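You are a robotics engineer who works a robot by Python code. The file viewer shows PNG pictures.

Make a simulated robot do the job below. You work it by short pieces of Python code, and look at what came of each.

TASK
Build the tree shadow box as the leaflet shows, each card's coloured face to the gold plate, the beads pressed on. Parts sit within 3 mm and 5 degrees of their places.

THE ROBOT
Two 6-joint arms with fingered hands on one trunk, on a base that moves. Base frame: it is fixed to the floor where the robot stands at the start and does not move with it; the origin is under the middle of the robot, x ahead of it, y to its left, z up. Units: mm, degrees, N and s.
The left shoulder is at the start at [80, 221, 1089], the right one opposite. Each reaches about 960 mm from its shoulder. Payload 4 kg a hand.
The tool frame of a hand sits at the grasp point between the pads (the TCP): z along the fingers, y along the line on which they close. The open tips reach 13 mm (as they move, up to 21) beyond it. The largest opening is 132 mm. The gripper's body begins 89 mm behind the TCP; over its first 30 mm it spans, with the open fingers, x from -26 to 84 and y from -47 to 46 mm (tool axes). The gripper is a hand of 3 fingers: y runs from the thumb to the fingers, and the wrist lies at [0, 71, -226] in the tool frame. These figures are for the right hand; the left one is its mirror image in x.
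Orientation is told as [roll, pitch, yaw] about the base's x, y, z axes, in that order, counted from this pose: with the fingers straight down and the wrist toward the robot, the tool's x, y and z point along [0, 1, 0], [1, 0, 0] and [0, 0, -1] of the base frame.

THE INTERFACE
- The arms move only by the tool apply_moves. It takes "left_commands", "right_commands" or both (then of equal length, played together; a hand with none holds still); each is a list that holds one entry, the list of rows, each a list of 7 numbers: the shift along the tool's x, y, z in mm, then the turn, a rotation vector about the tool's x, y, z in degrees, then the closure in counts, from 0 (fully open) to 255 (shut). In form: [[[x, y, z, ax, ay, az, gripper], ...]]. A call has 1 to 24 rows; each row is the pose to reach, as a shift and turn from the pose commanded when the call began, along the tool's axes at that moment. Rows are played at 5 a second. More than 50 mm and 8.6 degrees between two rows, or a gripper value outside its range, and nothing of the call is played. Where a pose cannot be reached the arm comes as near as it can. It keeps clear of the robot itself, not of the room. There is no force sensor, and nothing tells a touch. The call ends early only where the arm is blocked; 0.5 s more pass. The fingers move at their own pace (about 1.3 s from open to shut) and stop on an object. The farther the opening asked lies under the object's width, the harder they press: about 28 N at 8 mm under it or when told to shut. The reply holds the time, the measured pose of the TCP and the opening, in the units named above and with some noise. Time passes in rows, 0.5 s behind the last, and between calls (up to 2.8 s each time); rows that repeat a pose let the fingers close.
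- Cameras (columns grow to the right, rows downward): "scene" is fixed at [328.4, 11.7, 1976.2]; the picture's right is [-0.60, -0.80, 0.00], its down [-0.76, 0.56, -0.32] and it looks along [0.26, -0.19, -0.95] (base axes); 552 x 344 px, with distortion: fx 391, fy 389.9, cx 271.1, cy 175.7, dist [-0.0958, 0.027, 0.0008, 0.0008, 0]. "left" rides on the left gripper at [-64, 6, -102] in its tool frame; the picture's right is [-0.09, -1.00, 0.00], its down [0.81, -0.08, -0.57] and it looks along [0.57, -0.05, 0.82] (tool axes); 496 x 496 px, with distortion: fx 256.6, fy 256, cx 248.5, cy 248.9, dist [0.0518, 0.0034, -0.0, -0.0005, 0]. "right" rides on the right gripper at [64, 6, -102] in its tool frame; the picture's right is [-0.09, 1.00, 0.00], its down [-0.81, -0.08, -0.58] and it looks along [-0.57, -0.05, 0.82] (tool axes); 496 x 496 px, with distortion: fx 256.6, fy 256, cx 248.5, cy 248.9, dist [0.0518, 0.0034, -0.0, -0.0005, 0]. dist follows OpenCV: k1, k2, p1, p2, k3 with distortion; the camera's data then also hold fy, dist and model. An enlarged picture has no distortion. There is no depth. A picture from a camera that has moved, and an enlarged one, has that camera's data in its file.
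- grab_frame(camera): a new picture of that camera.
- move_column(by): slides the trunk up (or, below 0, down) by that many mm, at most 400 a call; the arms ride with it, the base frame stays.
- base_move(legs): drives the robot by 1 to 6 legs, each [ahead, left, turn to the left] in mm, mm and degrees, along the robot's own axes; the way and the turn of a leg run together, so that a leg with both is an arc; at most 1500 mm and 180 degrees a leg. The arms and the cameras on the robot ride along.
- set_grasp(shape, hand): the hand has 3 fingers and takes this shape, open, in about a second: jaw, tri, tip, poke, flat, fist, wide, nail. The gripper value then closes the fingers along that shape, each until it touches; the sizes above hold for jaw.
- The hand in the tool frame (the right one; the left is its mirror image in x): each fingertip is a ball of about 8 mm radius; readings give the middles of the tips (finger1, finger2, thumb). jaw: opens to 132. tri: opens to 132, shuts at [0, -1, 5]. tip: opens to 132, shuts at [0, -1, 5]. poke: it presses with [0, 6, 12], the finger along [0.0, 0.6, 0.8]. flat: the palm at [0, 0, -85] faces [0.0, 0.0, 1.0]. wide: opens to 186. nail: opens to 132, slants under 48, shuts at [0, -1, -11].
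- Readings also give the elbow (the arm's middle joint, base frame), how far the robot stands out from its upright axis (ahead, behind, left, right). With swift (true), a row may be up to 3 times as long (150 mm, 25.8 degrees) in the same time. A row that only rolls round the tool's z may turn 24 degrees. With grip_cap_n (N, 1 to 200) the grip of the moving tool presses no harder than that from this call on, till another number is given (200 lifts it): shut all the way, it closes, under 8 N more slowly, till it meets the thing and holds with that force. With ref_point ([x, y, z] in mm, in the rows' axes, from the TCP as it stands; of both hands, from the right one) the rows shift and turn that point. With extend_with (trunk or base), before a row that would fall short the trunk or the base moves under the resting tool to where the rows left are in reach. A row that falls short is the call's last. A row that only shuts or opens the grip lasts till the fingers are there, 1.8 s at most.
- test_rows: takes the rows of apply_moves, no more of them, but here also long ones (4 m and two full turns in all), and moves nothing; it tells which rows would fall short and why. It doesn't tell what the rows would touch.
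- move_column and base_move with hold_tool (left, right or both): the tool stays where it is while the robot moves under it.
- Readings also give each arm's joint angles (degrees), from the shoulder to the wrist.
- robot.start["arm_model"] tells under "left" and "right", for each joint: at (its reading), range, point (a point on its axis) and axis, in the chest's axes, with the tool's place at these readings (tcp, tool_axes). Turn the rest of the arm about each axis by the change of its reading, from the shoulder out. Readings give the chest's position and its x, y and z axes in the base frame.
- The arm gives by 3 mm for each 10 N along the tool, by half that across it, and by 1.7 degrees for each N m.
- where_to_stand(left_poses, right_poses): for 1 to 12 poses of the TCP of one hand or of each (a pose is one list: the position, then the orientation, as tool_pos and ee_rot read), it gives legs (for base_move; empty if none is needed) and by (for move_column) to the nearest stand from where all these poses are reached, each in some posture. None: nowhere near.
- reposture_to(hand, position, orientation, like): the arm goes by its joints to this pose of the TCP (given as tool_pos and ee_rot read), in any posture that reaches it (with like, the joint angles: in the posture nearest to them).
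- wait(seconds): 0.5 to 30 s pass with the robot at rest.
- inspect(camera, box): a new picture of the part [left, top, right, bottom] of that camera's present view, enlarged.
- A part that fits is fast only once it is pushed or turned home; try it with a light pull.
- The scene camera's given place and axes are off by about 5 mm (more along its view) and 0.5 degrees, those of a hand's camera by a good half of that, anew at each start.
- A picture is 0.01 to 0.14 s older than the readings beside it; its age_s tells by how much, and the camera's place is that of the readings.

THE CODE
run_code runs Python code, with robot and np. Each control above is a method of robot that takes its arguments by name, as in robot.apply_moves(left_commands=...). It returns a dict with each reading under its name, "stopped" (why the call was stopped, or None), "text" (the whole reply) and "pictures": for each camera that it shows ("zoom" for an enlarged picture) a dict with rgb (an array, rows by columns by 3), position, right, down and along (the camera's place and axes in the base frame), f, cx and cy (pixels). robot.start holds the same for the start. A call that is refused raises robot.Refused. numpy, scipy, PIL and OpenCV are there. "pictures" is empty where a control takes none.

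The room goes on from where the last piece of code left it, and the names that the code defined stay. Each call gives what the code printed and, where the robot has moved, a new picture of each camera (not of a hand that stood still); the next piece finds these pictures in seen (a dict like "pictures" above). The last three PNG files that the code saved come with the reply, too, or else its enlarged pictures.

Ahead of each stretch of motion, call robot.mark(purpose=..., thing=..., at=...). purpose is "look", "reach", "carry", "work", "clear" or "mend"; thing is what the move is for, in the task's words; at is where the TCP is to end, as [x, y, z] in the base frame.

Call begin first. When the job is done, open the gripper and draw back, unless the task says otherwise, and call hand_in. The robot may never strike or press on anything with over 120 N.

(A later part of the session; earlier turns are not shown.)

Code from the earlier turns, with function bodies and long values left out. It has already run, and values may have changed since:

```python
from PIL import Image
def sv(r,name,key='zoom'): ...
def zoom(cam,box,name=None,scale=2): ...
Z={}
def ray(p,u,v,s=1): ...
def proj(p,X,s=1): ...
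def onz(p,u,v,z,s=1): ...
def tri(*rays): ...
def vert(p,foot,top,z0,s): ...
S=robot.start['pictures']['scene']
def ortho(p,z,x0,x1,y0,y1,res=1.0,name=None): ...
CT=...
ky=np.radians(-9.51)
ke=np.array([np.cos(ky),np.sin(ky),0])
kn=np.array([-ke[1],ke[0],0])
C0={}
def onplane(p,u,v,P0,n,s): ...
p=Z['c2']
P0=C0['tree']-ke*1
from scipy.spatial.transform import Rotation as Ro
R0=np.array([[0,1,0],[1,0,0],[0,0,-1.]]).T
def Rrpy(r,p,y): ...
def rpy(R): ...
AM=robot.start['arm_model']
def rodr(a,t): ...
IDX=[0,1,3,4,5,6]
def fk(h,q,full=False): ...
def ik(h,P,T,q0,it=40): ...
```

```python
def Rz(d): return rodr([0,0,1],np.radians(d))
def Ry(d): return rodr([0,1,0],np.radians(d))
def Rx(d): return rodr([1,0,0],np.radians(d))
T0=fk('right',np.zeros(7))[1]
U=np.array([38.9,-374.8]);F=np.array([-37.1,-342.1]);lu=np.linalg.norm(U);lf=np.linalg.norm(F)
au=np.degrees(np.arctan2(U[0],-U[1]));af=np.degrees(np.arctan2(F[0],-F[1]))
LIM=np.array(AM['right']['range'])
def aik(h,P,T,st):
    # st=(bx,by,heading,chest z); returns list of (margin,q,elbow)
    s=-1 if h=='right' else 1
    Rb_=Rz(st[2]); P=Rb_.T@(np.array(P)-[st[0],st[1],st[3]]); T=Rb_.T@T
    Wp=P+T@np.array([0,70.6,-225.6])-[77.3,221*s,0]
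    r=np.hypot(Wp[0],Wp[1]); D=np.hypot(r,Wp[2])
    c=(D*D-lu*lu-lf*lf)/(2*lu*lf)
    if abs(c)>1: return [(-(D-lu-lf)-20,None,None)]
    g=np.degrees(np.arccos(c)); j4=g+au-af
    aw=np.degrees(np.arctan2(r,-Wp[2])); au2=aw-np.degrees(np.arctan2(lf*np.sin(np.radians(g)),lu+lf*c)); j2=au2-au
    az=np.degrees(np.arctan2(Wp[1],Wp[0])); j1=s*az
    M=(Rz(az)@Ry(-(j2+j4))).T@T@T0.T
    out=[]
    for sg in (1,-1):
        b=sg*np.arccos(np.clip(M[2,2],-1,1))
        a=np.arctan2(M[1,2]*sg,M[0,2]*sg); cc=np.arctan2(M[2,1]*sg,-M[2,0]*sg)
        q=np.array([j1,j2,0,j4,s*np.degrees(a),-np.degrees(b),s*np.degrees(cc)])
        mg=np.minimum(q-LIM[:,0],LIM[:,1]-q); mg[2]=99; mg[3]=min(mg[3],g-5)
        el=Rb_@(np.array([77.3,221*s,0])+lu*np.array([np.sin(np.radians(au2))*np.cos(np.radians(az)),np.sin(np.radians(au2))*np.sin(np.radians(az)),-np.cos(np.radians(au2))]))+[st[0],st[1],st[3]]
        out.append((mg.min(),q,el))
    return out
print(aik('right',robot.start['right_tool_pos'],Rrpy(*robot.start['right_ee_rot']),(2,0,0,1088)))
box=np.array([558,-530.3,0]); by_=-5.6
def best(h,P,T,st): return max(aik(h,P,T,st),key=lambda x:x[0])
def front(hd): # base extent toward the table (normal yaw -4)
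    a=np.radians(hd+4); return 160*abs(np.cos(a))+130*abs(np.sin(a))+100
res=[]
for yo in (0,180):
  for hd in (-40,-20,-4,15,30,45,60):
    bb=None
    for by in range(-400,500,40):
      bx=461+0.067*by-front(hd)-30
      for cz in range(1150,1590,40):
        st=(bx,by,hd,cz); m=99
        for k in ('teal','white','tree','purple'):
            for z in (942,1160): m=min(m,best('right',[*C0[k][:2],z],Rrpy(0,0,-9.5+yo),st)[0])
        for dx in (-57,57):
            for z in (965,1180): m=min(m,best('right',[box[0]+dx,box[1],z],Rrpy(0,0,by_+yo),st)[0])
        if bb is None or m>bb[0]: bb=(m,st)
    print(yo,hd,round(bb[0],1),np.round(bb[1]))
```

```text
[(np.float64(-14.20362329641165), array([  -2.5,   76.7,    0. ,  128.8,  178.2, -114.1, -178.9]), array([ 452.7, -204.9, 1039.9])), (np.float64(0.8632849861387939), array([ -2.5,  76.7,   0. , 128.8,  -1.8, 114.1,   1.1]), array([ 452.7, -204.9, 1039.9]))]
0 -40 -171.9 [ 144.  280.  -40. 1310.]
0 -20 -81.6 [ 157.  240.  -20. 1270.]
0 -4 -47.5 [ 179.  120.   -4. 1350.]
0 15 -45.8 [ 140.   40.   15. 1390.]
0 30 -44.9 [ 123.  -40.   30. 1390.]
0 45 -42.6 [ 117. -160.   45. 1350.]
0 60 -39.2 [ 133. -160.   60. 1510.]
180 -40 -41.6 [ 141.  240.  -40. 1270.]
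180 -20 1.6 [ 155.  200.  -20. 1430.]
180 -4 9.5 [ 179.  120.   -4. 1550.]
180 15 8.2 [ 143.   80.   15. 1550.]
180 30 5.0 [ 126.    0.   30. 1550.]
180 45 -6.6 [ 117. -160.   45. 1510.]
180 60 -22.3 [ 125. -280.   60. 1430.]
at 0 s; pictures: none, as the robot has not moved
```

```python
for st in [(179,120,-4,1550),(179,40,-4,1450),(179,200,-4,1400)]:
    print(st)
    for nm,P,y in [(k,[*C0[k][:2],z],170.5) for k in ('teal','white','tree','purple') for z in (942,1160)]+[('box',[box[0]+dx,box[1],z],174.4) for dx in (-57,57) for z in (965,1180)]:
        print(nm,P[2],[(round(m),q[IDX].round().tolist() if q is not None else None) for m,q,e in aik('right',P,Rrpy(0,0,y),st)])
```

```text
(179, 120, -4, 1550)
teal 942 [(12, [-31.0, 43.0, 30.0, -33.0, -44.0, -125.0]), (12, [-31.0, 43.0, 30.0, 147.0, 44.0, 55.0])]
teal 1160 [(26, [-31.0, 40.0, 73.0, -23.0, -79.0, -146.0]), (7, [-31.0, 40.0, 73.0, 157.0, 79.0, 34.0])]
white 942 [(19, [-15.0, 22.0, 66.0, -17.0, -51.0, -153.0]), (1, [-15.0, 22.0, 66.0, 163.0, 51.0, 27.0])]
white 1160 [(9, [-15.0, 27.0, 95.0, -13.0, -84.0, -163.0]), (-3, [-15.0, 27.0, 95.0, 167.0, 84.0, 17.0])]
tree 942 [(48, [-45.0, 13.0, 79.0, -32.0, -67.0, -124.0]), (16, [-45.0, 13.0, 79.0, 148.0, 67.0, 56.0])]
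tree 1160 [(18, [-45.0, 20.0, 106.0, -30.0, -97.0, -142.0]), (14, [-45.0, 20.0, 106.0, 150.0, 97.0, 38.0])]
purple 942 [(28, [-26.0, -5.0, 101.0, -23.0, -61.0, -144.0]), (7, [-26.0, -5.0, 101.0, 157.0, 61.0, 36.0])]
purple 1160 [(15, [-26.0, 5.0, 128.0, -20.0, -97.0, -157.0]), (4, [-26.0, 5.0, 128.0, 160.0, 97.0, 23.0])]
box 965 [(39, [62.0, 12.0, 84.0, 35.0, -76.0, 118.0]), (19, [62.0, 12.0, 84.0, -145.0, 76.0, -62.0])]
box 1180 [(11, [62.0, 21.0, 109.0, 35.0, -104.0, 137.0]), (11, [62.0, 21.0, 109.0, -145.0, 104.0, -43.0])]
box 965 [(47, [50.0, 21.0, 71.0, 32.0, -66.0, 125.0]), (16, [50.0, 21.0, 71.0, -148.0, 66.0, -55.0])]
box 1180 [(20, [50.0, 29.0, 96.0, 29.0, -95.0, 142.0]), (13, [50.0, 29.0, 96.0, -151.0, 95.0, -38.0])]
(179, 40, -4, 1450)
teal 942 [(22, [-37.0, 47.0, 39.0, -31.0, -59.0, -128.0]), (15, [-37.0, 47.0, 39.0, 149.0, 59.0, 52.0])]
teal 1160 [(28, [-37.0, 53.0, 65.0, -26.0, -87.0, -143.0]), (10, [-37.0, 53.0, 65.0, 154.0, 87.0, 37.0])]
white 942 [(23, [-24.0, 25.0, 78.0, -20.0, -68.0, -149.0]), (4, [-24.0, 25.0, 78.0, 160.0, 68.0, 31.0])]
white 1160 [(13, [-24.0, 38.0, 95.0, -18.0, -96.0, -159.0]), (2, [-24.0, 38.0, 95.0, 162.0, 96.0, 21.0])]
tree 942 [(34, [-51.0, 23.0, 82.0, -33.0, -81.0, -125.0]), (17, [-51.0, 23.0, 82.0, 147.0, 81.0, 55.0])]
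tree 1160 [(8, [-51.0, 36.0, 99.0, -34.0, -107.0, -142.0]), (8, [-51.0, 36.0, 99.0, 146.0, 107.0, 38.0])]
purple 942 [(32, [-37.0, 2.0, 109.0, -26.0, -81.0, -140.0]), (10, [-37.0, 2.0, 109.0, 154.0, 81.0, 40.0])]
purple 1160 [(2, [-37.0, 21.0, 127.0, -28.0, -113.0, -157.0]), (2, [-37.0, 21.0, 127.0, 152.0, 113.0, 23.0])]
box 965 [(25, [57.0, 4.0, 112.0, 32.0, -90.0, 132.0]), (16, [57.0, 4.0, 112.0, -148.0, 90.0, -48.0])]
box 1180 [(-4, [57.0, 24.0, 127.0, 37.0, -119.0, 153.0]), (-4, [57.0, 24.0, 127.0, -143.0, 119.0, -27.0])]
box 965 [(31, [44.0, 13.0, 99.0, 26.0, -82.0, 141.0]), (10, [44.0, 13.0, 99.0, -154.0, 82.0, -39.0])]
box 1180 [(5, [44.0, 31.0, 114.0, 28.0, -110.0, 155.0]), (5, [44.0, 31.0, 114.0, -152.0, 110.0, -25.0])]
(179, 200, -4, 1400)
teal 942 [(21, [-24.0, 32.0, 75.0, -19.0, -72.0, -151.0]), (3, [-24.0, 32.0, 75.0, 161.0, 72.0, 29.0])]
teal 1160 [(13, [-24.0, 47.0, 88.0, -18.0, -98.0, -159.0]), (2, [-24.0, 47.0, 88.0, 162.0, 98.0, 21.0])]
white 942 [(3, [-6.0, 22.0, 91.0, -8.0, -74.0, -169.0]), (-8, [-6.0, 22.0, 91.0, 172.0, 74.0, 11.0])]
white 1160 [(-1, [-6.0, 40.0, 103.0, -8.0, -103.0, -173.0]), (-8, [-6.0, 40.0, 103.0, 172.0, 103.0, 7.0])]
tree 942 [(28, [-36.0, 9.0, 109.0, -25.0, -87.0, -144.0]), (9, [-36.0, 9.0, 109.0, 155.0, 87.0, 36.0])]
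tree 1160 [(-2, [-36.0, 31.0, 121.0, -29.0, -117.0, -160.0]), (-2, [-36.0, 31.0, 121.0, 151.0, 117.0, 20.0])]
purple 942 [(8, [-13.0, -4.0, 125.0, -12.0, -82.0, -164.0]), (-4, [-13.0, -4.0, 125.0, 168.0, 82.0, 16.0])]
purple 1160 [(-8, [-13.0, 23.0, 139.0, -14.0, -123.0, -173.0]), (-8, [-13.0, 23.0, 139.0, 166.0, 123.0, 7.0])]
box 965 [(22, [65.0, 27.0, 87.0, 35.0, -93.0, 125.0]), (19, [65.0, 27.0, 87.0, -145.0, 93.0, -55.0])]
box 1180 [(0, [65.0, 45.0, 97.0, 40.0, -115.0, 142.0]), (0, [65.0, 45.0, 97.0, -140.0, 115.0, -38.0])]
box 965 [(32, [55.0, 35.0, 74.0, 31.0, -83.0, 130.0]), (15, [55.0, 35.0, 74.0, -149.0, 83.0, -50.0])]
box 1180 [(10, [55.0, 50.0, 84.0, 32.0, -105.0, 144.0]), (10, [55.0, 50.0, 84.0, -148.0, 105.0, -36.0])]
at 0 s; pictures: none, as the robot has not moved
```

```python
def mA(P,y,st):
    o=aik('right',P,Rrpy(0,0,y),st)
    if o[0][1] is None: return -50
    for m,q,e in o:
        if q[5]<0: return m if q[6]<0 else -50
    return -50
order=['white','yellow','pink','orange','red','purple','blue','teal','brown','tree','green','frame']
for cz in (1450,1520,1570):
    print('cz',cz)
    for nm,PP,y in [('rear',[(615,-536,z) for z in (965,1170)],174.4),('front',[(501,-525,z) for z in (965,1170)],174.4),('white',[(816,-18,z) for z in (942,1160)],170.5),('teal',[(846,154,z) for z in (942,1160)],170.5),('tree',[(663,185,z) for z in (942,1160)],170.5),('purple',[(632,13,z) for z in (942,1160)],170.5)]:
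        s=''
        for bx in (170,100,30,-40):
            ok=[by for by in range(-1000,400,20) if min(mA(P,y,(bx+0.067*by,by,-4,cz)) for P in PP)>=5]
            s+=f' bx{bx}:{(min(ok),max(ok)) if ok else None}'
        print('  ',nm,s)
```

```text
cz 1450
   rear  bx170:(-860, -600) bx100:(-800, -440) bx30:(-740, -440) bx-40:(-640, -420)
   front  bx170:(-900, -800) bx100:(-860, -680) bx30:(-820, -500) bx-40:(-760, -420)
   white  bx170:(-160, 120) bx100:(-60, 140) bx30:(100, 160) bx-40:None
   teal  bx170:(20, 300) bx100:(140, 320) bx30:None bx-40:None
   tree  bx170:(-120, 140) bx100:(-60, 320) bx30:(0, 320) bx-40:(100, 340)
   purple  bx170:(-300, -100) bx100:(-260, 140) bx30:(-180, 160) bx-40:(-100, 160)
cz 1520
   rear  bx170:(-820, -400) bx100:(-760, -400) bx30:(-680, -420) bx-40:(-600, -400)
   front  bx170:(-860, -460) bx100:(-840, -380) bx30:(-780, -400) bx-40:(-720, -400)
   white  bx170:(-120, 140) bx100:(0, 160) bx30:None bx-40:None
   teal  bx170:(80, 320) bx100:(220, 340) bx30:None bx-40:None
   tree  bx170:(-80, 360) bx100:(-20, 340) bx30:(60, 360) bx-40:(160, 360)
   purple  bx170:(-260, 180) bx100:(-200, 180) bx30:(-140, 180) bx-40:(-40, 180)
cz 1570
   rear  bx170:(-780, -380) bx100:(-720, -400) bx30:(-640, -400) bx-40:(-540, -400)
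   front  bx170:(-840, -420) bx100:(-800, -360) bx30:(-760, -380) bx-40:(-680, -380)
   white  bx170:(-60, 160) bx100:(100, 160) bx30:None bx-40:None
   teal  bx170:(140, 340) bx100:(340, 340) bx30:None bx-40:None
   tree  bx170:(-40, 360) bx100:(20, 360) bx30:(100, 360) bx-40:(220, 360)
   purple  bx170:(-220, 200) bx100:(-160, 200) bx30:(-100, 200) bx-40:(20, 200)
at 0 s; pictures: none, as the robot has not moved
```

```python
for i in range(4):
    r=robot.grab_frame(camera='left'); print({k:v for k,v in r.items() if k not in('pictures','text')}); print(r['pictures']['left']['position'],np.round(r['pictures']['left']['along'],4).tolist())
print(r['text'])
p=zoom('scene',[0,180,280,344],'a.png',2)
Image.fromarray(r['pictures']['left']['rgb']).resize((992,992)).save('b.png')
Zt=p
```

```text
{'stopped': None, 'taken': ''}
[421.9 502.5 612.3] [0.1871, 0.8208, -0.5396]
{'stopped': None, 'taken': ''}
[421.9 502.5 612.3] [0.1871, 0.8208, -0.5396]
{'stopped': None, 'taken': ''}
[421.9 502.5 612.3] [0.1871, 0.8208, -0.5396]
{'stopped': None, 'taken': ''}
[421.9 502.5 612.3] [0.1871, 0.8208, -0.5396]
taken
at 0 s; pictures: a.png, b.png
```

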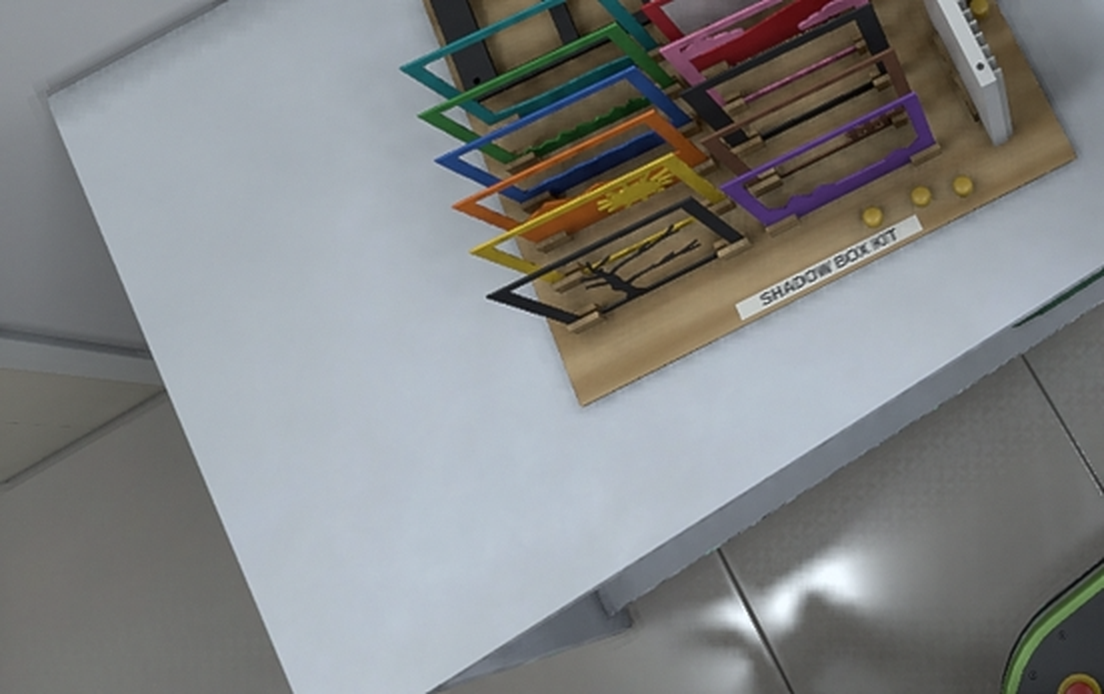

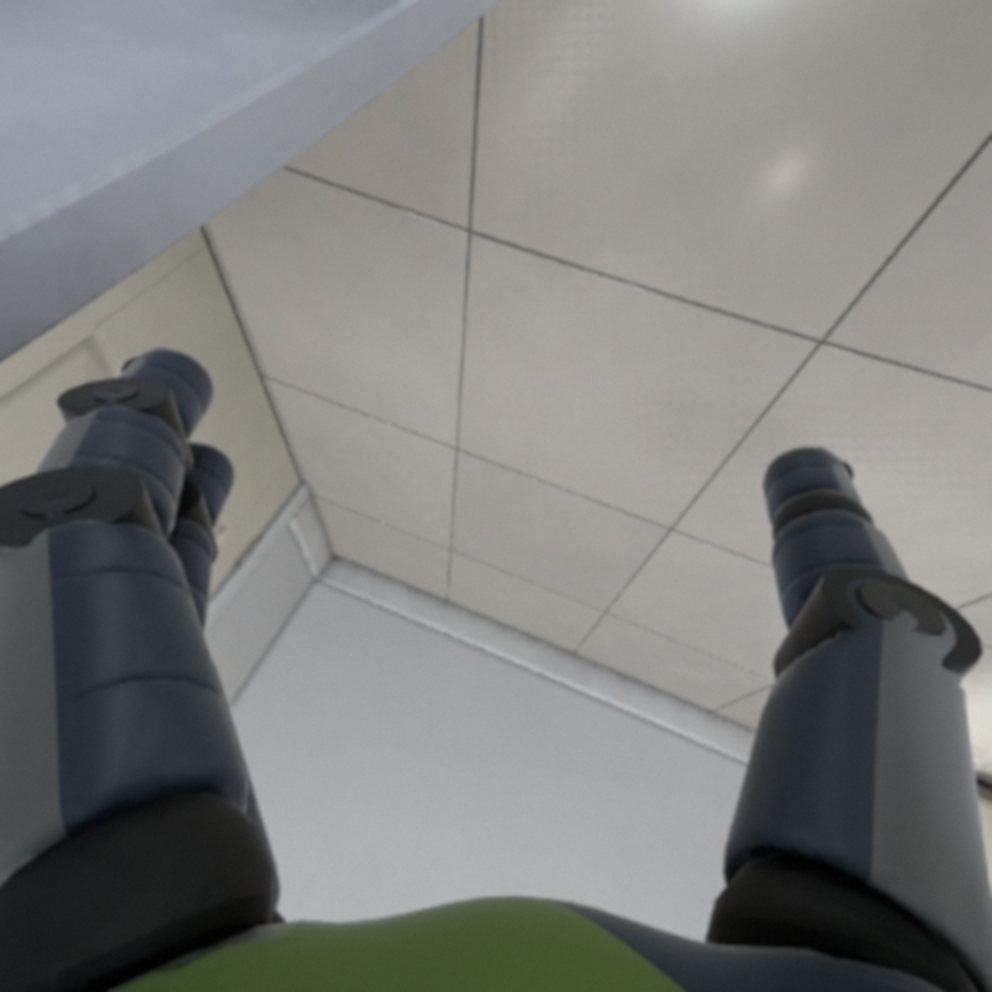

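```python
p=zoom('left',[360,210,443,293],'a.png',2)
p=zoom('right',[340,230,423,313],'b.png',2)
print(onz(Zt,428,693,760,2),onz(Zt,596,590,760,2),onz(Zt,1103,268,760,2),onz(Zt,293,693,760,2),onz(Zt,48,95,760,2))
```

```text
[505.4 489.6 760. ] [492.4 349.6 760. ] [ 456.9 -116.6  760. ] [566.5 572.2 760. ] [1118.5  526.8  760. ]
at 0 s; pictures: a.png, b.png
```

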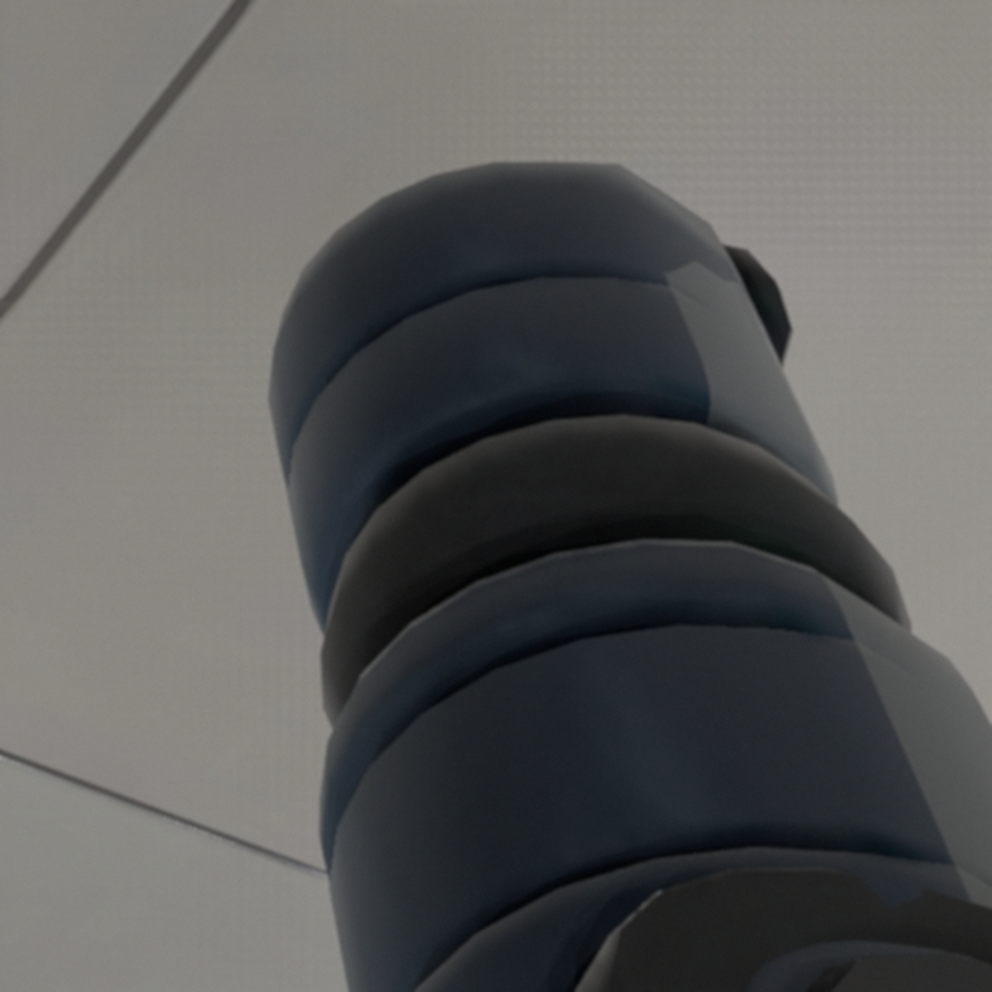

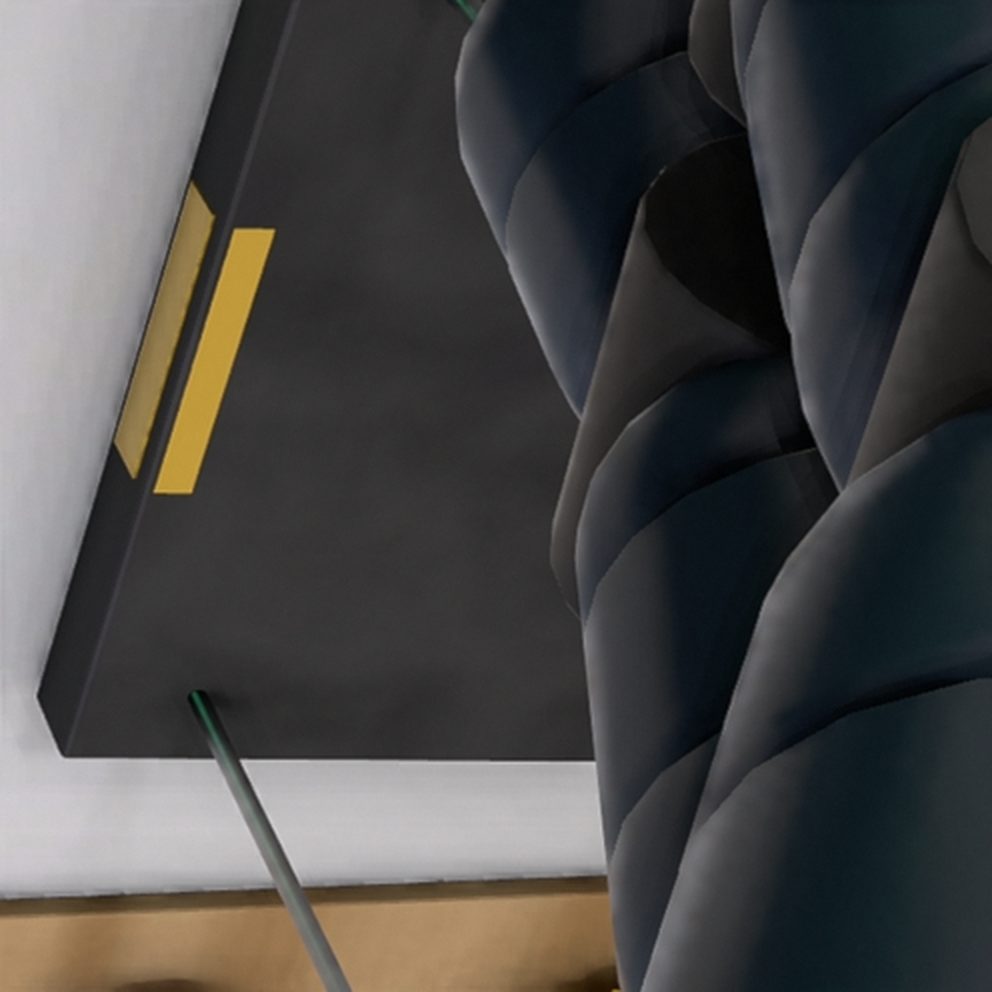

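```python
Z['r1']=zoom('scene',[325,108,417,165],'a.png',3)
Z['r2']=zoom('scene',[320,128,412,185],'b.png',3)
Z['r3']=zoom('scene',[322,92,414,149],'c.png',3)
def solA(P,T,st,h='left'):
    o=aik(h,P,T,st)
    if o[0][1] is None: return -50,None,None
    return [x for x in o if x[1][5]<0][0]
def mL(P,y,st,sgn=None):
    m,q,e=solA(P,Rrpy(0,0,y),st)
    if q is None: return -50
    if sgn is not None and q[6]*sgn<0: return -50
    return m
print(solA([816,-18,942],Rrpy(0,0,170.5),(150,-400,0,1488)))
for cz in (1488,1530):
    print('cz',cz)
    for nm,PP,y,sg in [('rear',[(615,-536,z) for z in (965,1170)],174.4,1),('front',[(501,-525,z) for z in (965,1170)],174.4,1),('white',[(816,-18,z) for z in (942,1160)],170.5,1),('teal',[(846,154,z) for z in (942,1160)],170.5,1),('tree',[(663,185,z) for z in (942,1160)],170.5,1),('purple',[(632,13,z) for z in (942,1160)],170.5,1),
       ('wn',[(659,-124,z) for z in (930,1170)],80.5,None),('wf',[(817,-150,z) for z in (930,1170)],80.5,None),('wL',[(566,-449,z) for z in (940,1175)],84.4,None),('wR',[(550,-611,z) for z in (940,1175)],-95.6,None)]:
        s=''
        for bx in (170,120,70,0):
            ok=[by for by in range(-1300,200,20) if min(mL(P,y,(bx+0.076*by,by,-4.4,cz),sg) for P in PP)>=5]
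            seg=[];
            for b in ok:
                if seg and b-seg[-1][1]==20: seg[-1][1]=b
                else: seg.append([b,b])
            s+=f' bx{bx}:{seg}'
        print('  ',nm,s)
```

```text
(np.float64(24.291085907427487), array([ 18.4,  26.7,   0. ,  69. ,  20.2, -60.6, 147.7]), array([ 419.9, -114.9, 1170.5]))
cz 1488
   rear  bx170:[[-1260, -860]] bx120:[[-1240, -860]] bx70:[[-1180, -860]] bx0:[[-1100, -860]]
   front  bx170:[[-1300, -1160]] bx120:[[-1300, -1020]] bx70:[[-1260, -840]] bx0:[[-1220, -840]]
   white  bx170:[[-580, -300]] bx120:[[-500, -300]] bx70:[[-400, -280]] bx0:[]
   teal  bx170:[[-380, -120]] bx120:[[-300, -120]] bx70:[[-180, -120]] bx0:[]
   tree  bx170:[[-540, -100]] bx120:[[-500, -100]] bx70:[[-460, -100]] bx0:[[-380, -100]]
   purple  bx170:[[-720, -280]] bx120:[[-680, -280]] bx70:[[-640, -280]] bx0:[[-560, -280]]
   wn  bx170:[[20, 180]] bx120:[[0, 180]] bx70:[[-40, 120]] bx0:[[-100, 0]]
   wf  bx170:[[-120, -20]] bx120:[] bx70:[] bx0:[]
   wL  bx170:[[-300, -40]] bx120:[[-320, -80]] bx70:[[-340, -120]] bx0:[[-380, -200]]
   wR  bx170:[[-1300, -1140]] bx120:[[-1300, -1100]] bx70:[[-1300, -1080]] bx0:[[-1220, -1020]]
cz 1530
   rear  bx170:[[-1240, -840]] bx120:[[-1200, -840]] bx70:[[-1160, -840]] bx0:[[-1080, -840]]
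   front  bx170:[[-1300, -880]] bx120:[[-1280, -820]] bx70:[[-1240, -820]] bx0:[[-1180, -840]]
   white  bx170:[[-540, -280]] bx120:[[-460, -280]] bx70:[[-340, -280]] bx0:[]
   teal  bx170:[[-340, -120]] bx120:[[-260, -120]] bx70:[] bx0:[]
   tree  bx170:[[-500, -80]] bx120:[[-460, -80]] bx70:[[-420, -80]] bx0:[[-340, -80]]
   purple  bx170:[[-700, -260]] bx120:[[-660, -260]] bx70:[[-620, -260]] bx0:[[-540, -260]]
   wn  bx170:[[-40, 180]] bx120:[[-60, 140]] bx70:[[-80, 80]] bx0:[[-160, -80]]
   wf  bx170:[[-180, -80]] bx120:[] bx70:[] bx0:[]
   wL  bx170:[[-360, -60]] bx120:[[-380, -100]] bx70:[[-400, -140]] bx0:[[-440, -240]]
   wR  bx170:[[-1300, -1060]] bx120:[[-1300, -1040]] bx70:[[-1280, -1020]] bx0:[[-1180, -960]]
at 0 s; pictures: a.png, b.png, c.png
```

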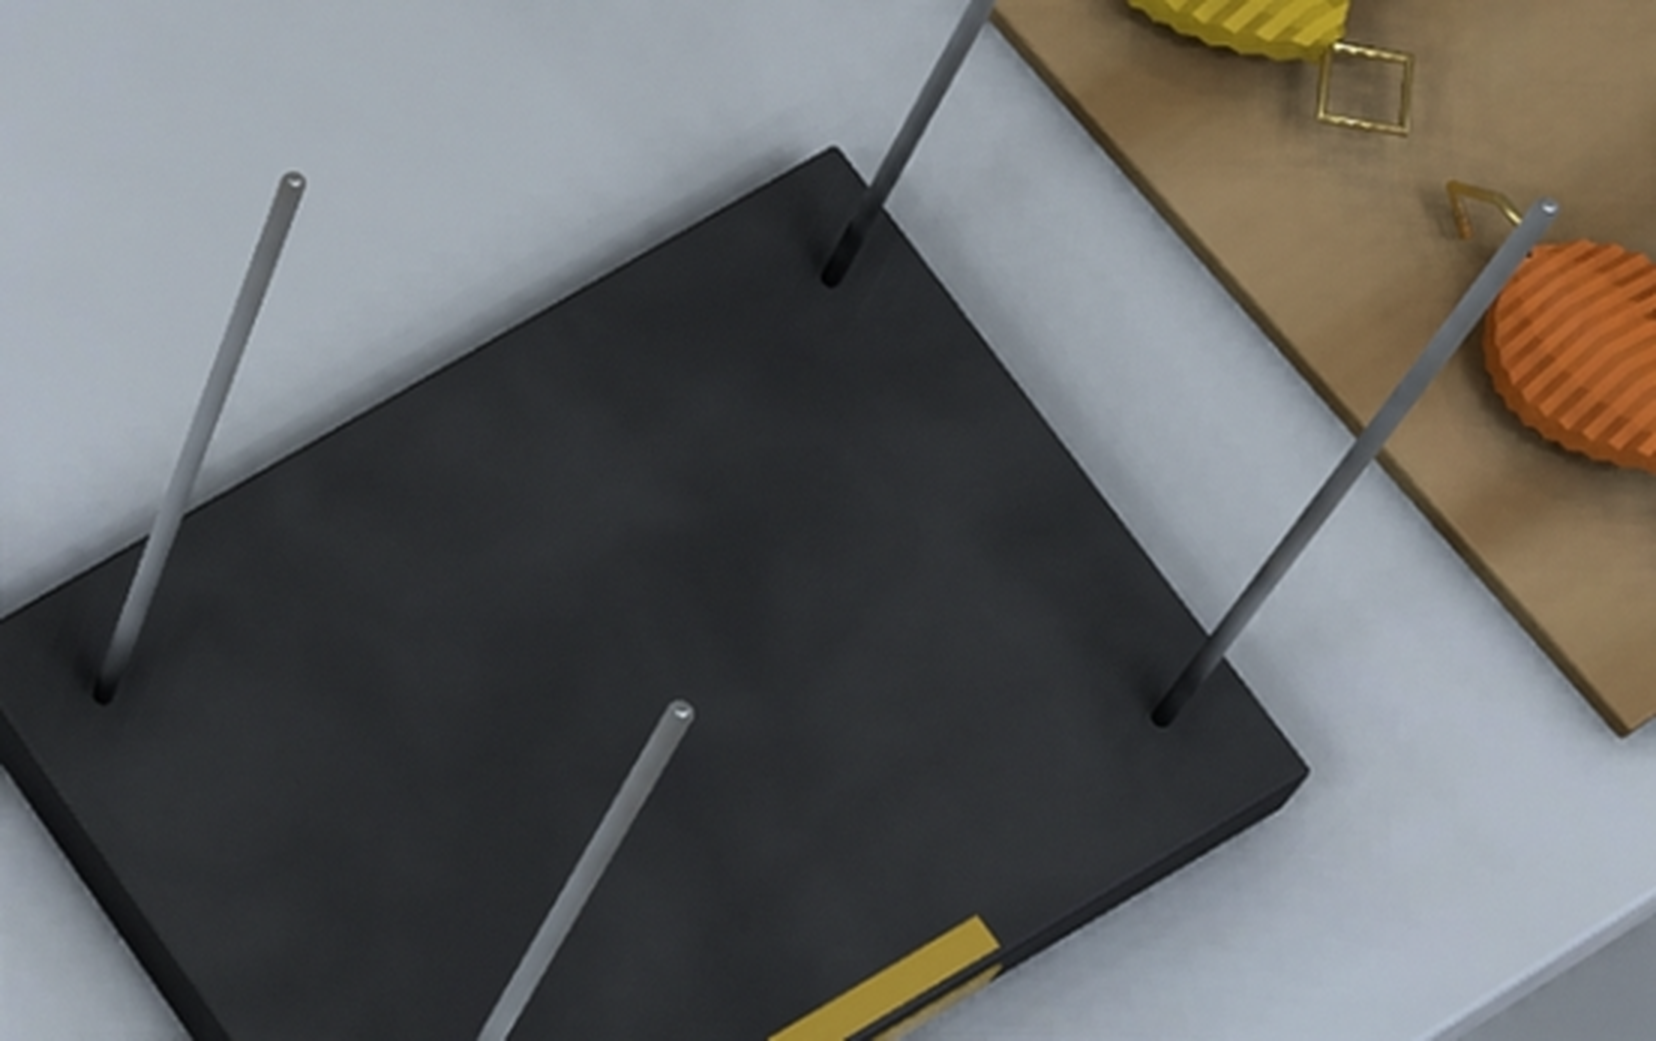

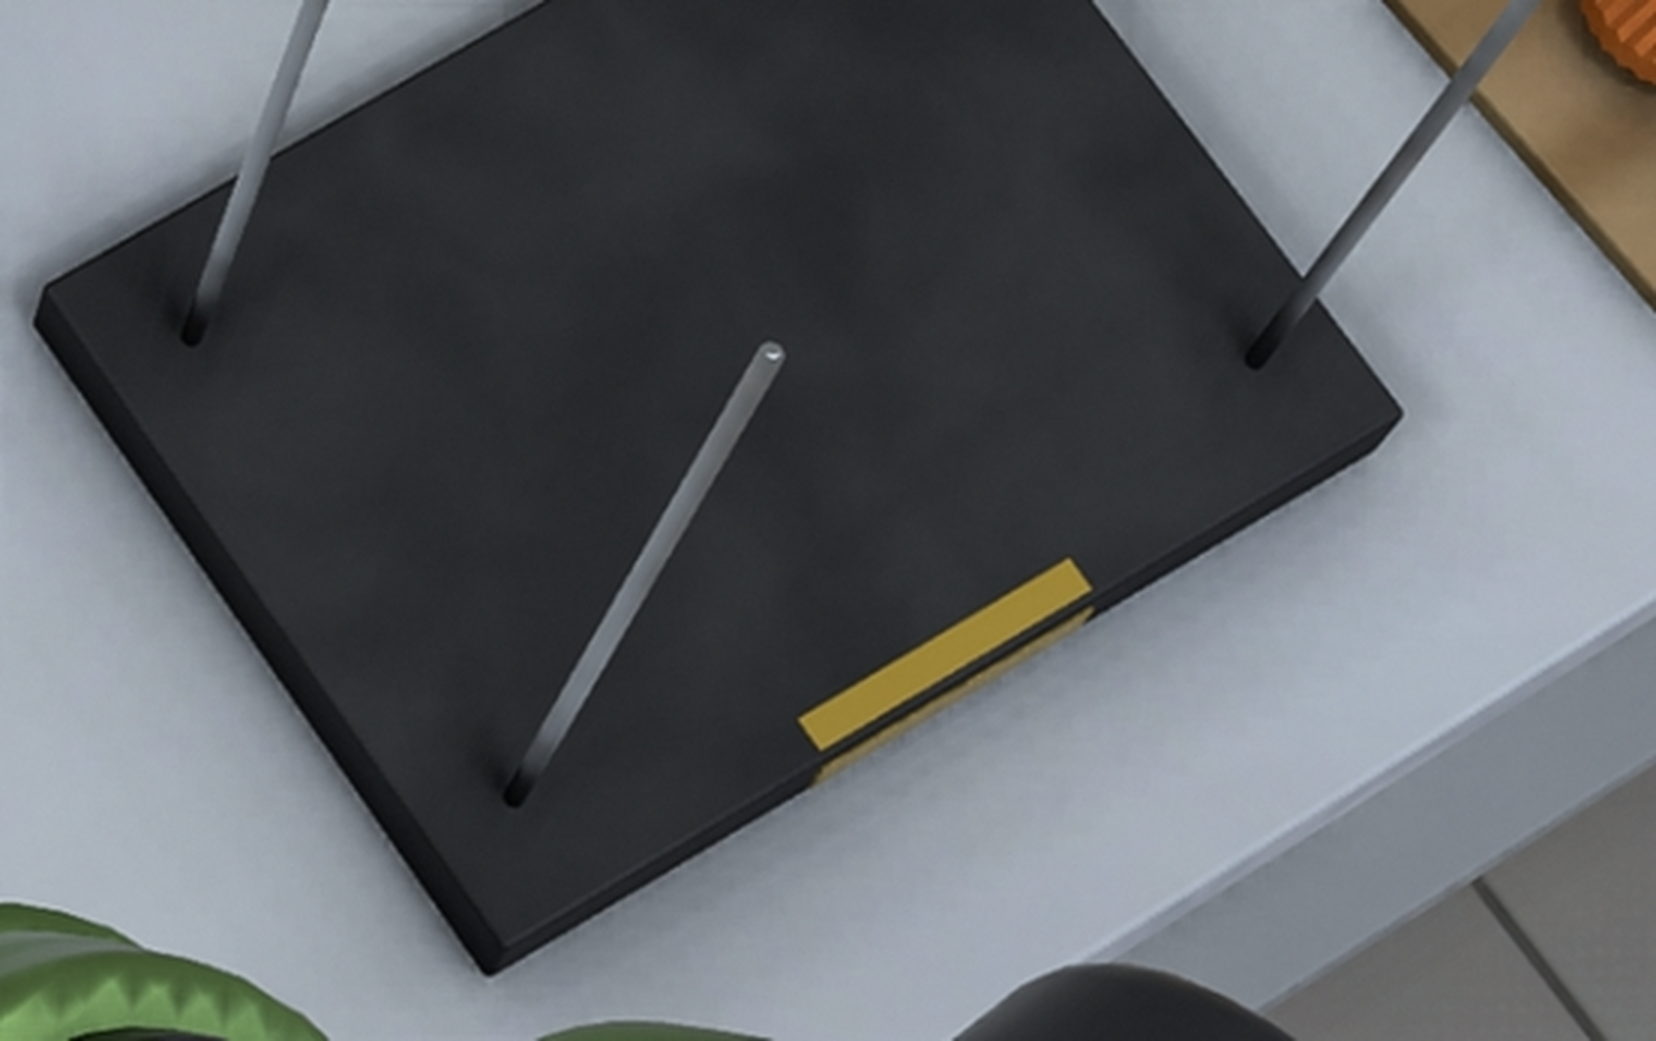

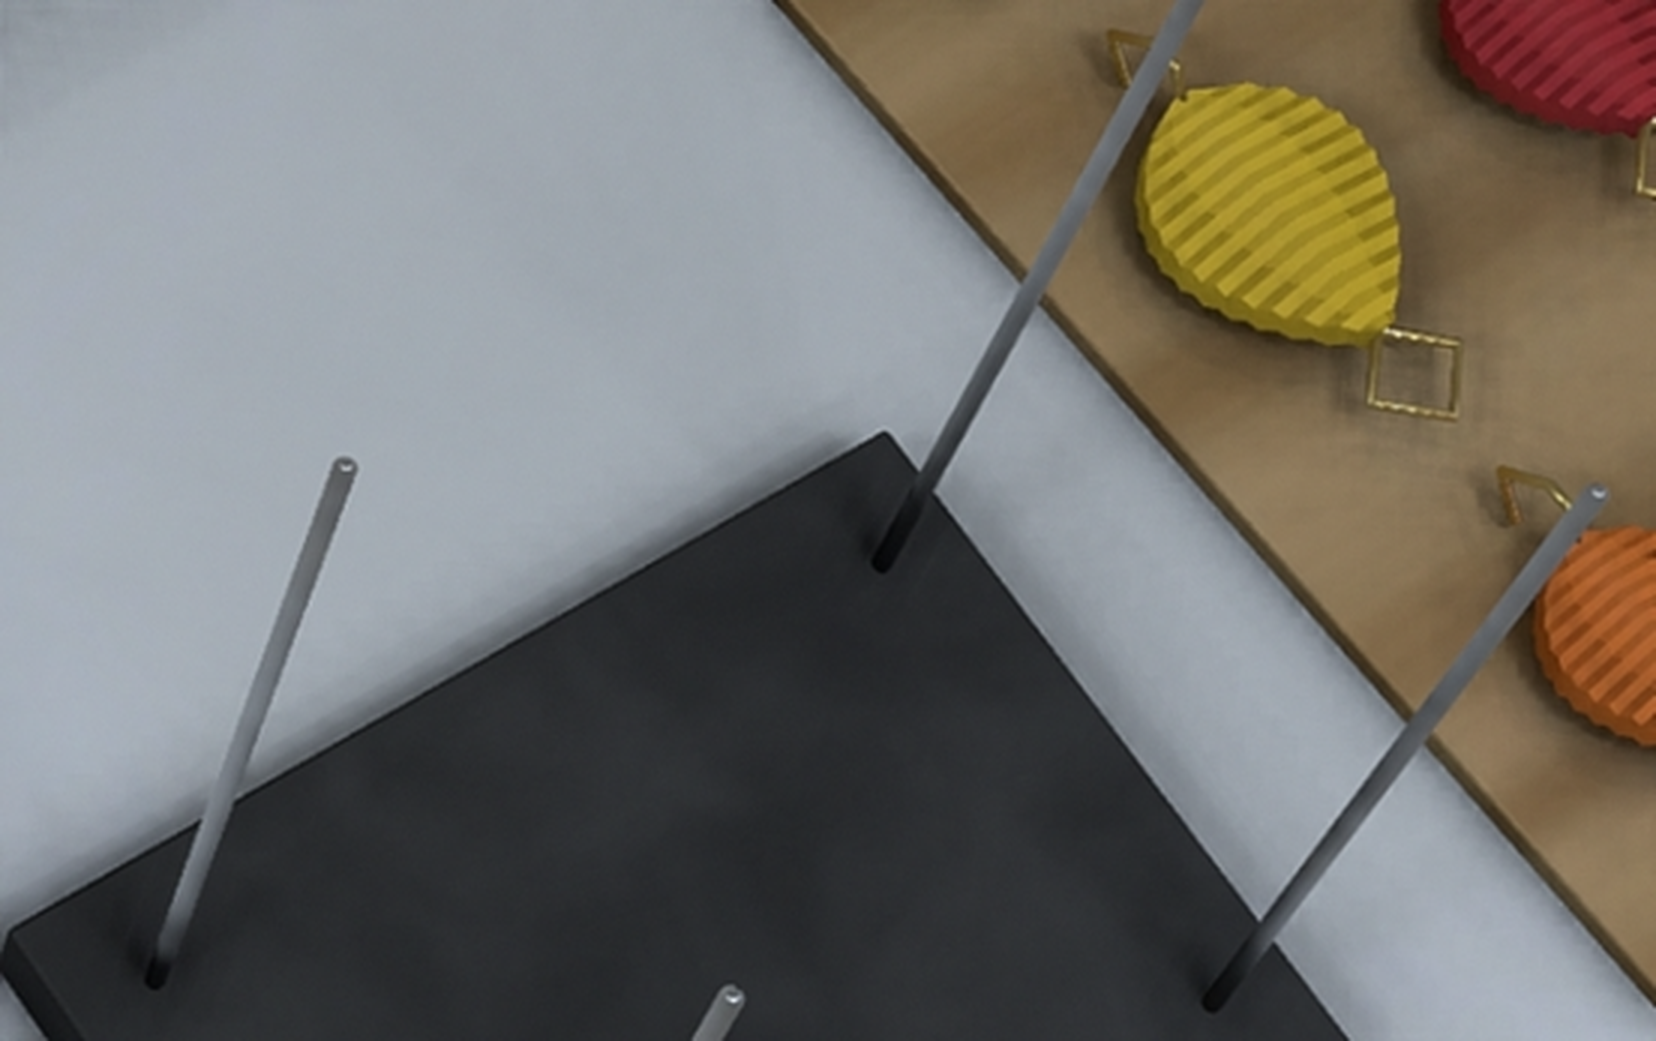

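```python
Z['r4']=zoom('scene',[335,82,427,139])
def scan(items,czs,bxs=(170,120,70,0),mm=5):
  for cz in czs:
    print('cz',cz)
    for nm,PP,y,sg in items:
        s=''
        for bx in bxs:
            ok=[by for by in range(-1300,400,20) if min(mL(P,y,(bx+0.076*by,by,-4.4,cz),sg) for P in PP)>=mm]
            seg=[];
            for b in ok:
                if seg and b-seg[-1][1]==20: seg[-1][1]=b
                else: seg.append([b,b])
            s+=f' bx{bx}:{seg}'
        print('  ',nm,s)
items=[('wn',[(659,-124,z) for z in (930,1165)],80.5,None),('wnlow',[(659,-124,z) for z in (930,980)],80.5,None),('wf',[(817,-150,z) for z in (930,1165)],80.5,None),('wflow',[(817,-150,z) for z in (930,980)],80.5,None),('wL',[(566,-449,z) for z in (940,1165)],84.4,None),('wR',[(550,-611,z) for z in (940,1165)],-95.6,None),
('wn-',[(659,-124,z) for z in (930,980)],-99.5,None),('wf-',[(817,-150,z) for z in (930,980)],-99.5,None),('wL-',[(566,-449,z) for z in (940,1165)],-95.6,None),('wR-',[(550,-611,z) for z in (940,1165)],84.4,None)]
scan(items,(1540,1580),mm=4)
```

```text
cz 1540
   wn  bx170:[[-80, 180]] bx120:[[-100, 140]] bx70:[[-120, 60]] bx0:[[-200, -120]]
   wnlow  bx170:[[-340, 180]] bx120:[[-380, 140]] bx70:[[-520, 60]] bx0:[[-340, -120]]
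   wf  bx170:[[-200, -100]] bx120:[] bx70:[] bx0:[]
   wflow  bx170:[[-400, -100]] bx120:[] bx70:[] bx0:[]
   wL  bx170:[[-400, -80]] bx120:[[-420, -120]] bx70:[[-440, -160]] bx0:[[-480, -240]]
   wR  bx170:[[-1300, -1020]] bx120:[[-1300, -1000]] bx70:[[-1280, -980]] bx0:[[-1180, -920]]
   wn-  bx170:[[-820, -180]] bx120:[[-760, 0]] bx70:[[-680, -60]] bx0:[[-520, -200]]
   wf-  bx170:[[-580, -200]] bx120:[] bx70:[] bx0:[]
   wL-  bx170:[[-1200, -860]] bx120:[[-1160, -840]] bx70:[[-1100, -820]] bx0:[[-1000, -760]]
   wR-  bx170:[[-560, -240]] bx120:[[-580, -280]] bx70:[[-600, -320]] bx0:[[-640, -400]]
cz 1580
   wn  bx170:[[-120, 140]] bx120:[[-140, 80]] bx70:[[-180, 0]] bx0:[]
   wnlow  bx170:[[-420, 140]] bx120:[[-560, 80]] bx70:[[-460, 0]] bx0:[]
   wf  bx170:[] bx120:[] bx70:[] bx0:[]
   wflow  bx170:[] bx120:[] bx70:[] bx0:[]
   wL  bx170:[[-480, -100]] bx120:[[-480, -140]] bx70:[[-480, -200]] bx0:[[-540, -300]]
   wR  bx170:[[-1300, -960]] bx120:[[-1280, -940]] bx70:[[-1240, -920]] bx0:[[-1120, -860]]
   wn-  bx170:[[-780, 20]] bx120:[[-720, -40]] bx70:[[-620, -100]] bx0:[]
   wf-  bx170:[[-480, -300]] bx120:[] bx70:[] bx0:[]
   wL-  bx170:[[-1160, -780]] bx120:[[-1120, -780]] bx70:[[-1060, -760]] bx0:[[-960, -700]]
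   wR-  bx170:[[-640, -260]] bx120:[[-640, -300]] bx70:[[-640, -360]] bx0:[[-700, -460]]
at 0 s; pictures: 036_zoom.png
```

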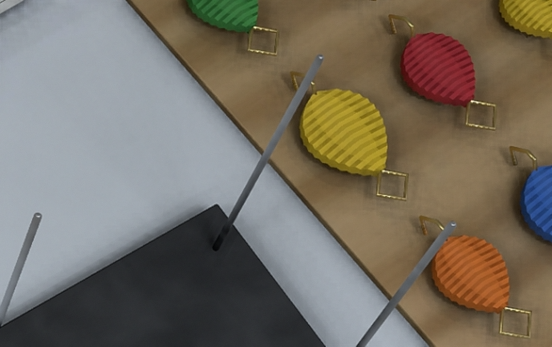

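```python
RS=robot.start['pictures']['right']
X,e=tri(ray(S,325,316),ray(RS,208,65)); print(X,e)
for q in [(300,303),(320,296),(345,305),(362,325),(262,338)]: print(q,onz(S,*q,X[2]-5))
for q in [(236,10),(236,80),(205,106),(120,110),(86,75)]: print(q,onz(RS,*q,X[2]-5))
Z['sh']=zoom('right',[250,0,400,150],'a.png',2)
Z['sh2']=zoom('scene',[380,120,552,344],'b.png',2.5)
Image.fromarray(RS['rgb']).resize((992,992)).save('c.png')
```

```text
[ 165.6 -136.2  355.5] [3.99, 3.99]
(300, 303) [267.9 -86.7 350.5]
(320, 296) [ 241.4 -167.6  350.5]
(345, 305) [ 153.7 -225.8  350.5]
(362, 325) [  53.6 -231.   350.5]
(262, 338) [251.1 113.5 350.5]
(236, 10) [251.6 -38.5 350.5]
(236, 80) [ 234.  -177.2  350.5]
(205, 106) [ 133.3 -231.9  350.5]
(120, 110) [-122.8 -222.7  350.5]
(86, 75) [-181.2 -134.9  350.5]
at 0 s; pictures: a.png, b.png, c.png
```

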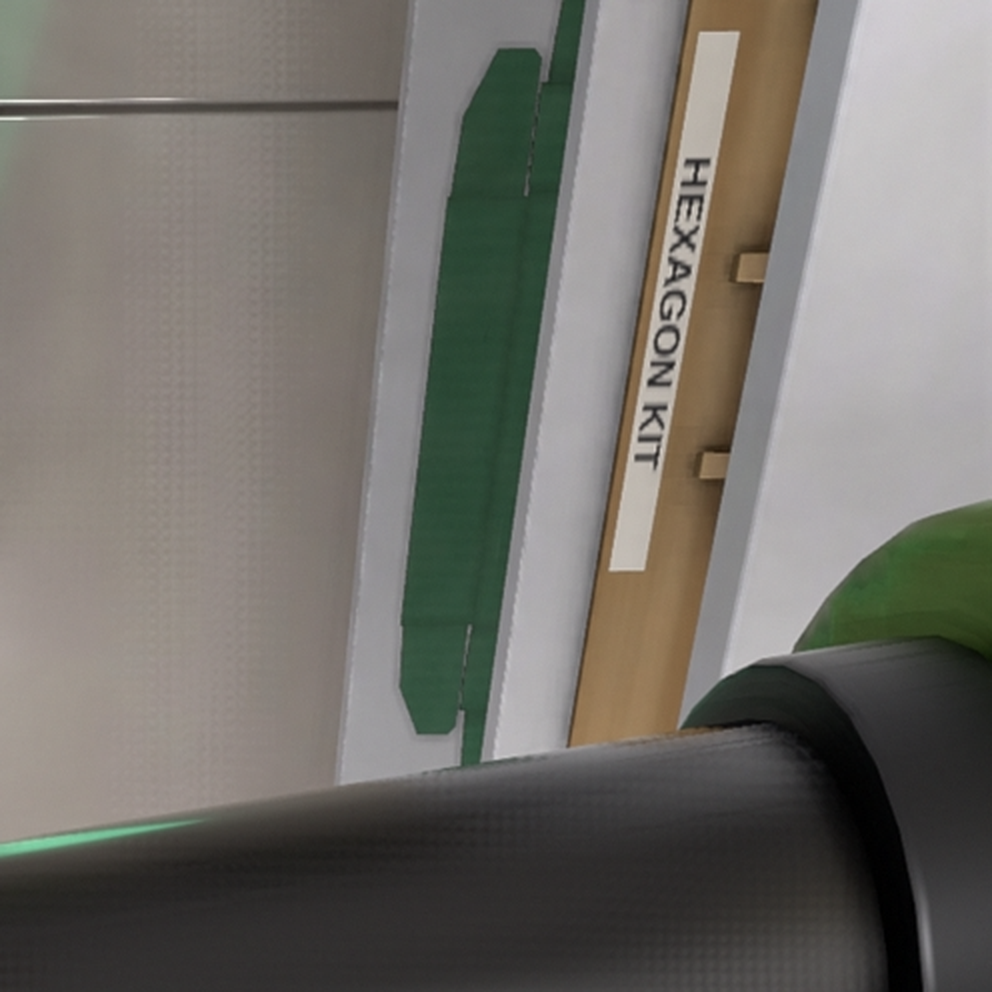

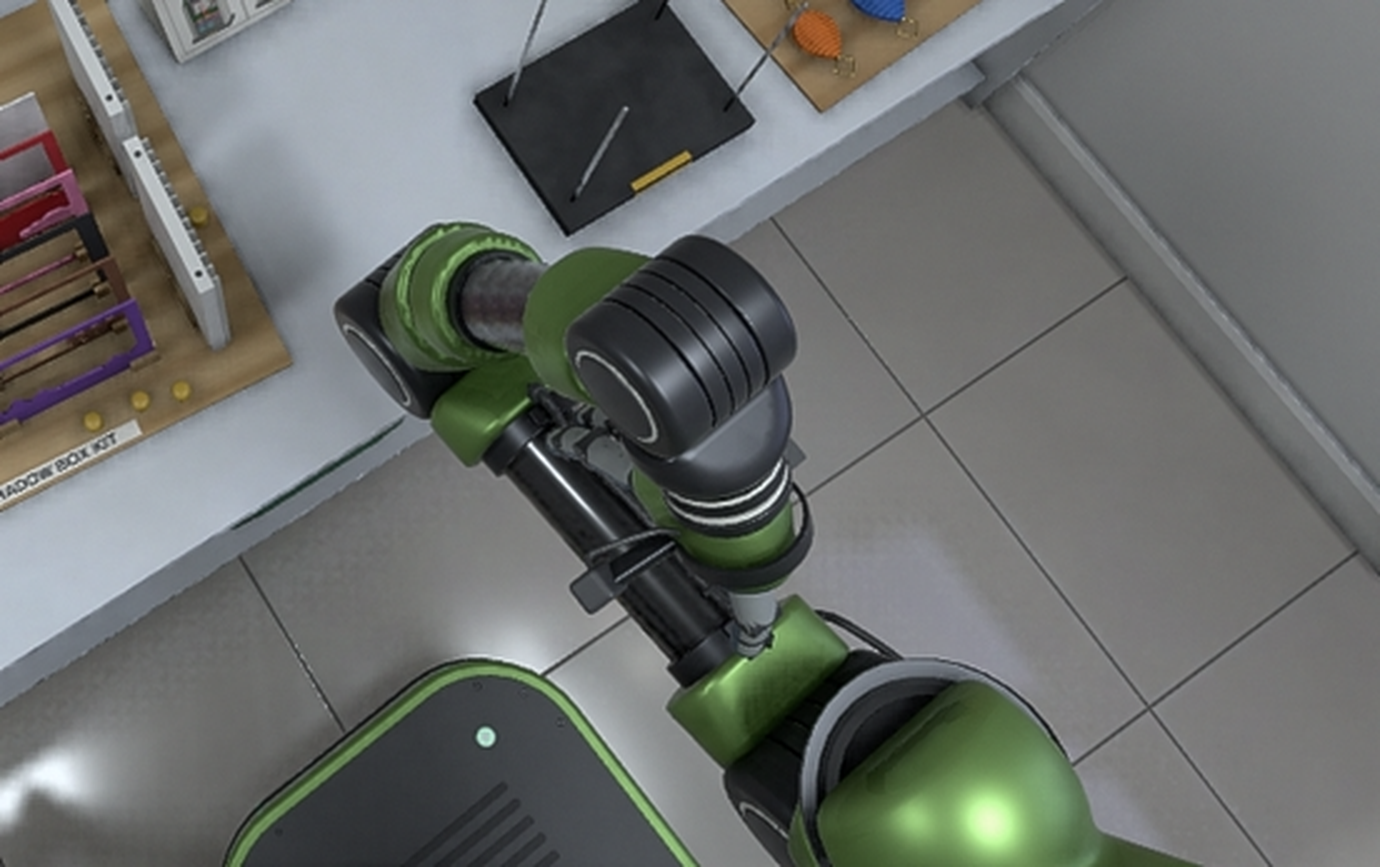

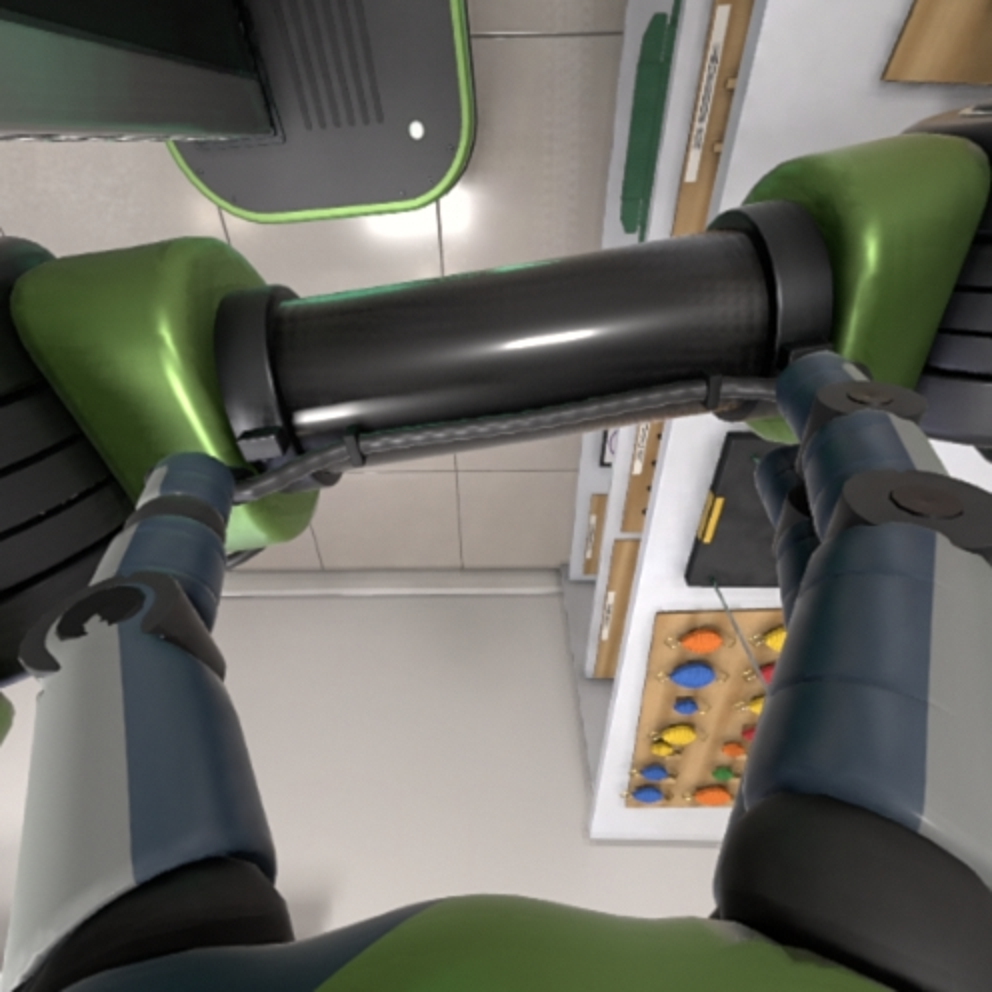

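```python
p=Z['sh2']
for q in [(985,108),(1127,280),(1356,552)]: print('wall',onz(p,*q,0,2.5))
for q in [(120,285),(280,284)]: print('wall R',onz(RS,*q,0))
print('green flap',tri(ray(p,236,527,2.5),ray(Z['sh'],500,50,2)))
for z in (100,150,200,250):
    print(z,onz(p,0,708,z,2.5),onz(p,240,557,z,2.5),onz(p,775,218,z,2.5),onz(p,965,97,z,2.5),'R',onz(Z['sh'],412,2,z,2),onz(Z['sh'],340,780,z,2))
print(onz(Z['sh'],860,2,760,2),onz(Z['sh'],725,670,760,2))
```

```text
wall [  376.8 -1324.5     0. ]
wall [   64.8 -1295.7     0. ]
wall [ -384.4 -1259.4     0. ]
wall R [ -663.1 -1223.1     0. ]
wall R [  369.8 -1313.3     0. ]
green flap (array([515.1, -47.5, 212.6]), [8.43, 8.43])
100 [529.2 308.  100. ] [500.1 -39.1 100. ] [ 430.3 -904.1  100. ] [  403.4 -1246.2   100. ] R [490.5  -9.3 100. ] [ 463.4 -352.6  100. ]
150 [523.8 300.1 150. ] [495.5 -37.8 150. ] [ 427.6 -879.7  150. ] [  401.4 -1212.6   150. ] R [481.  -15.2 150. ] [ 455.1 -343.5  150. ]
200 [518.5 292.2 200. ] [490.9 -36.4 200. ] [ 424.9 -855.3  200. ] [  399.4 -1179.1   200. ] R [471.5 -21.2 200. ] [ 446.8 -334.4  200. ]
250 [513.1 284.3 250. ] [486.3 -35.1 250. ] [ 422.1 -830.9  250. ] [  397.4 -1145.6   250. ] R [462.  -27.1 250. ] [ 438.5 -325.2  250. ]
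[456.2 -96.1 760. ] [ 446.8 -216.3  760. ]
at 0 s; pictures: none, as the robot has not moved
```

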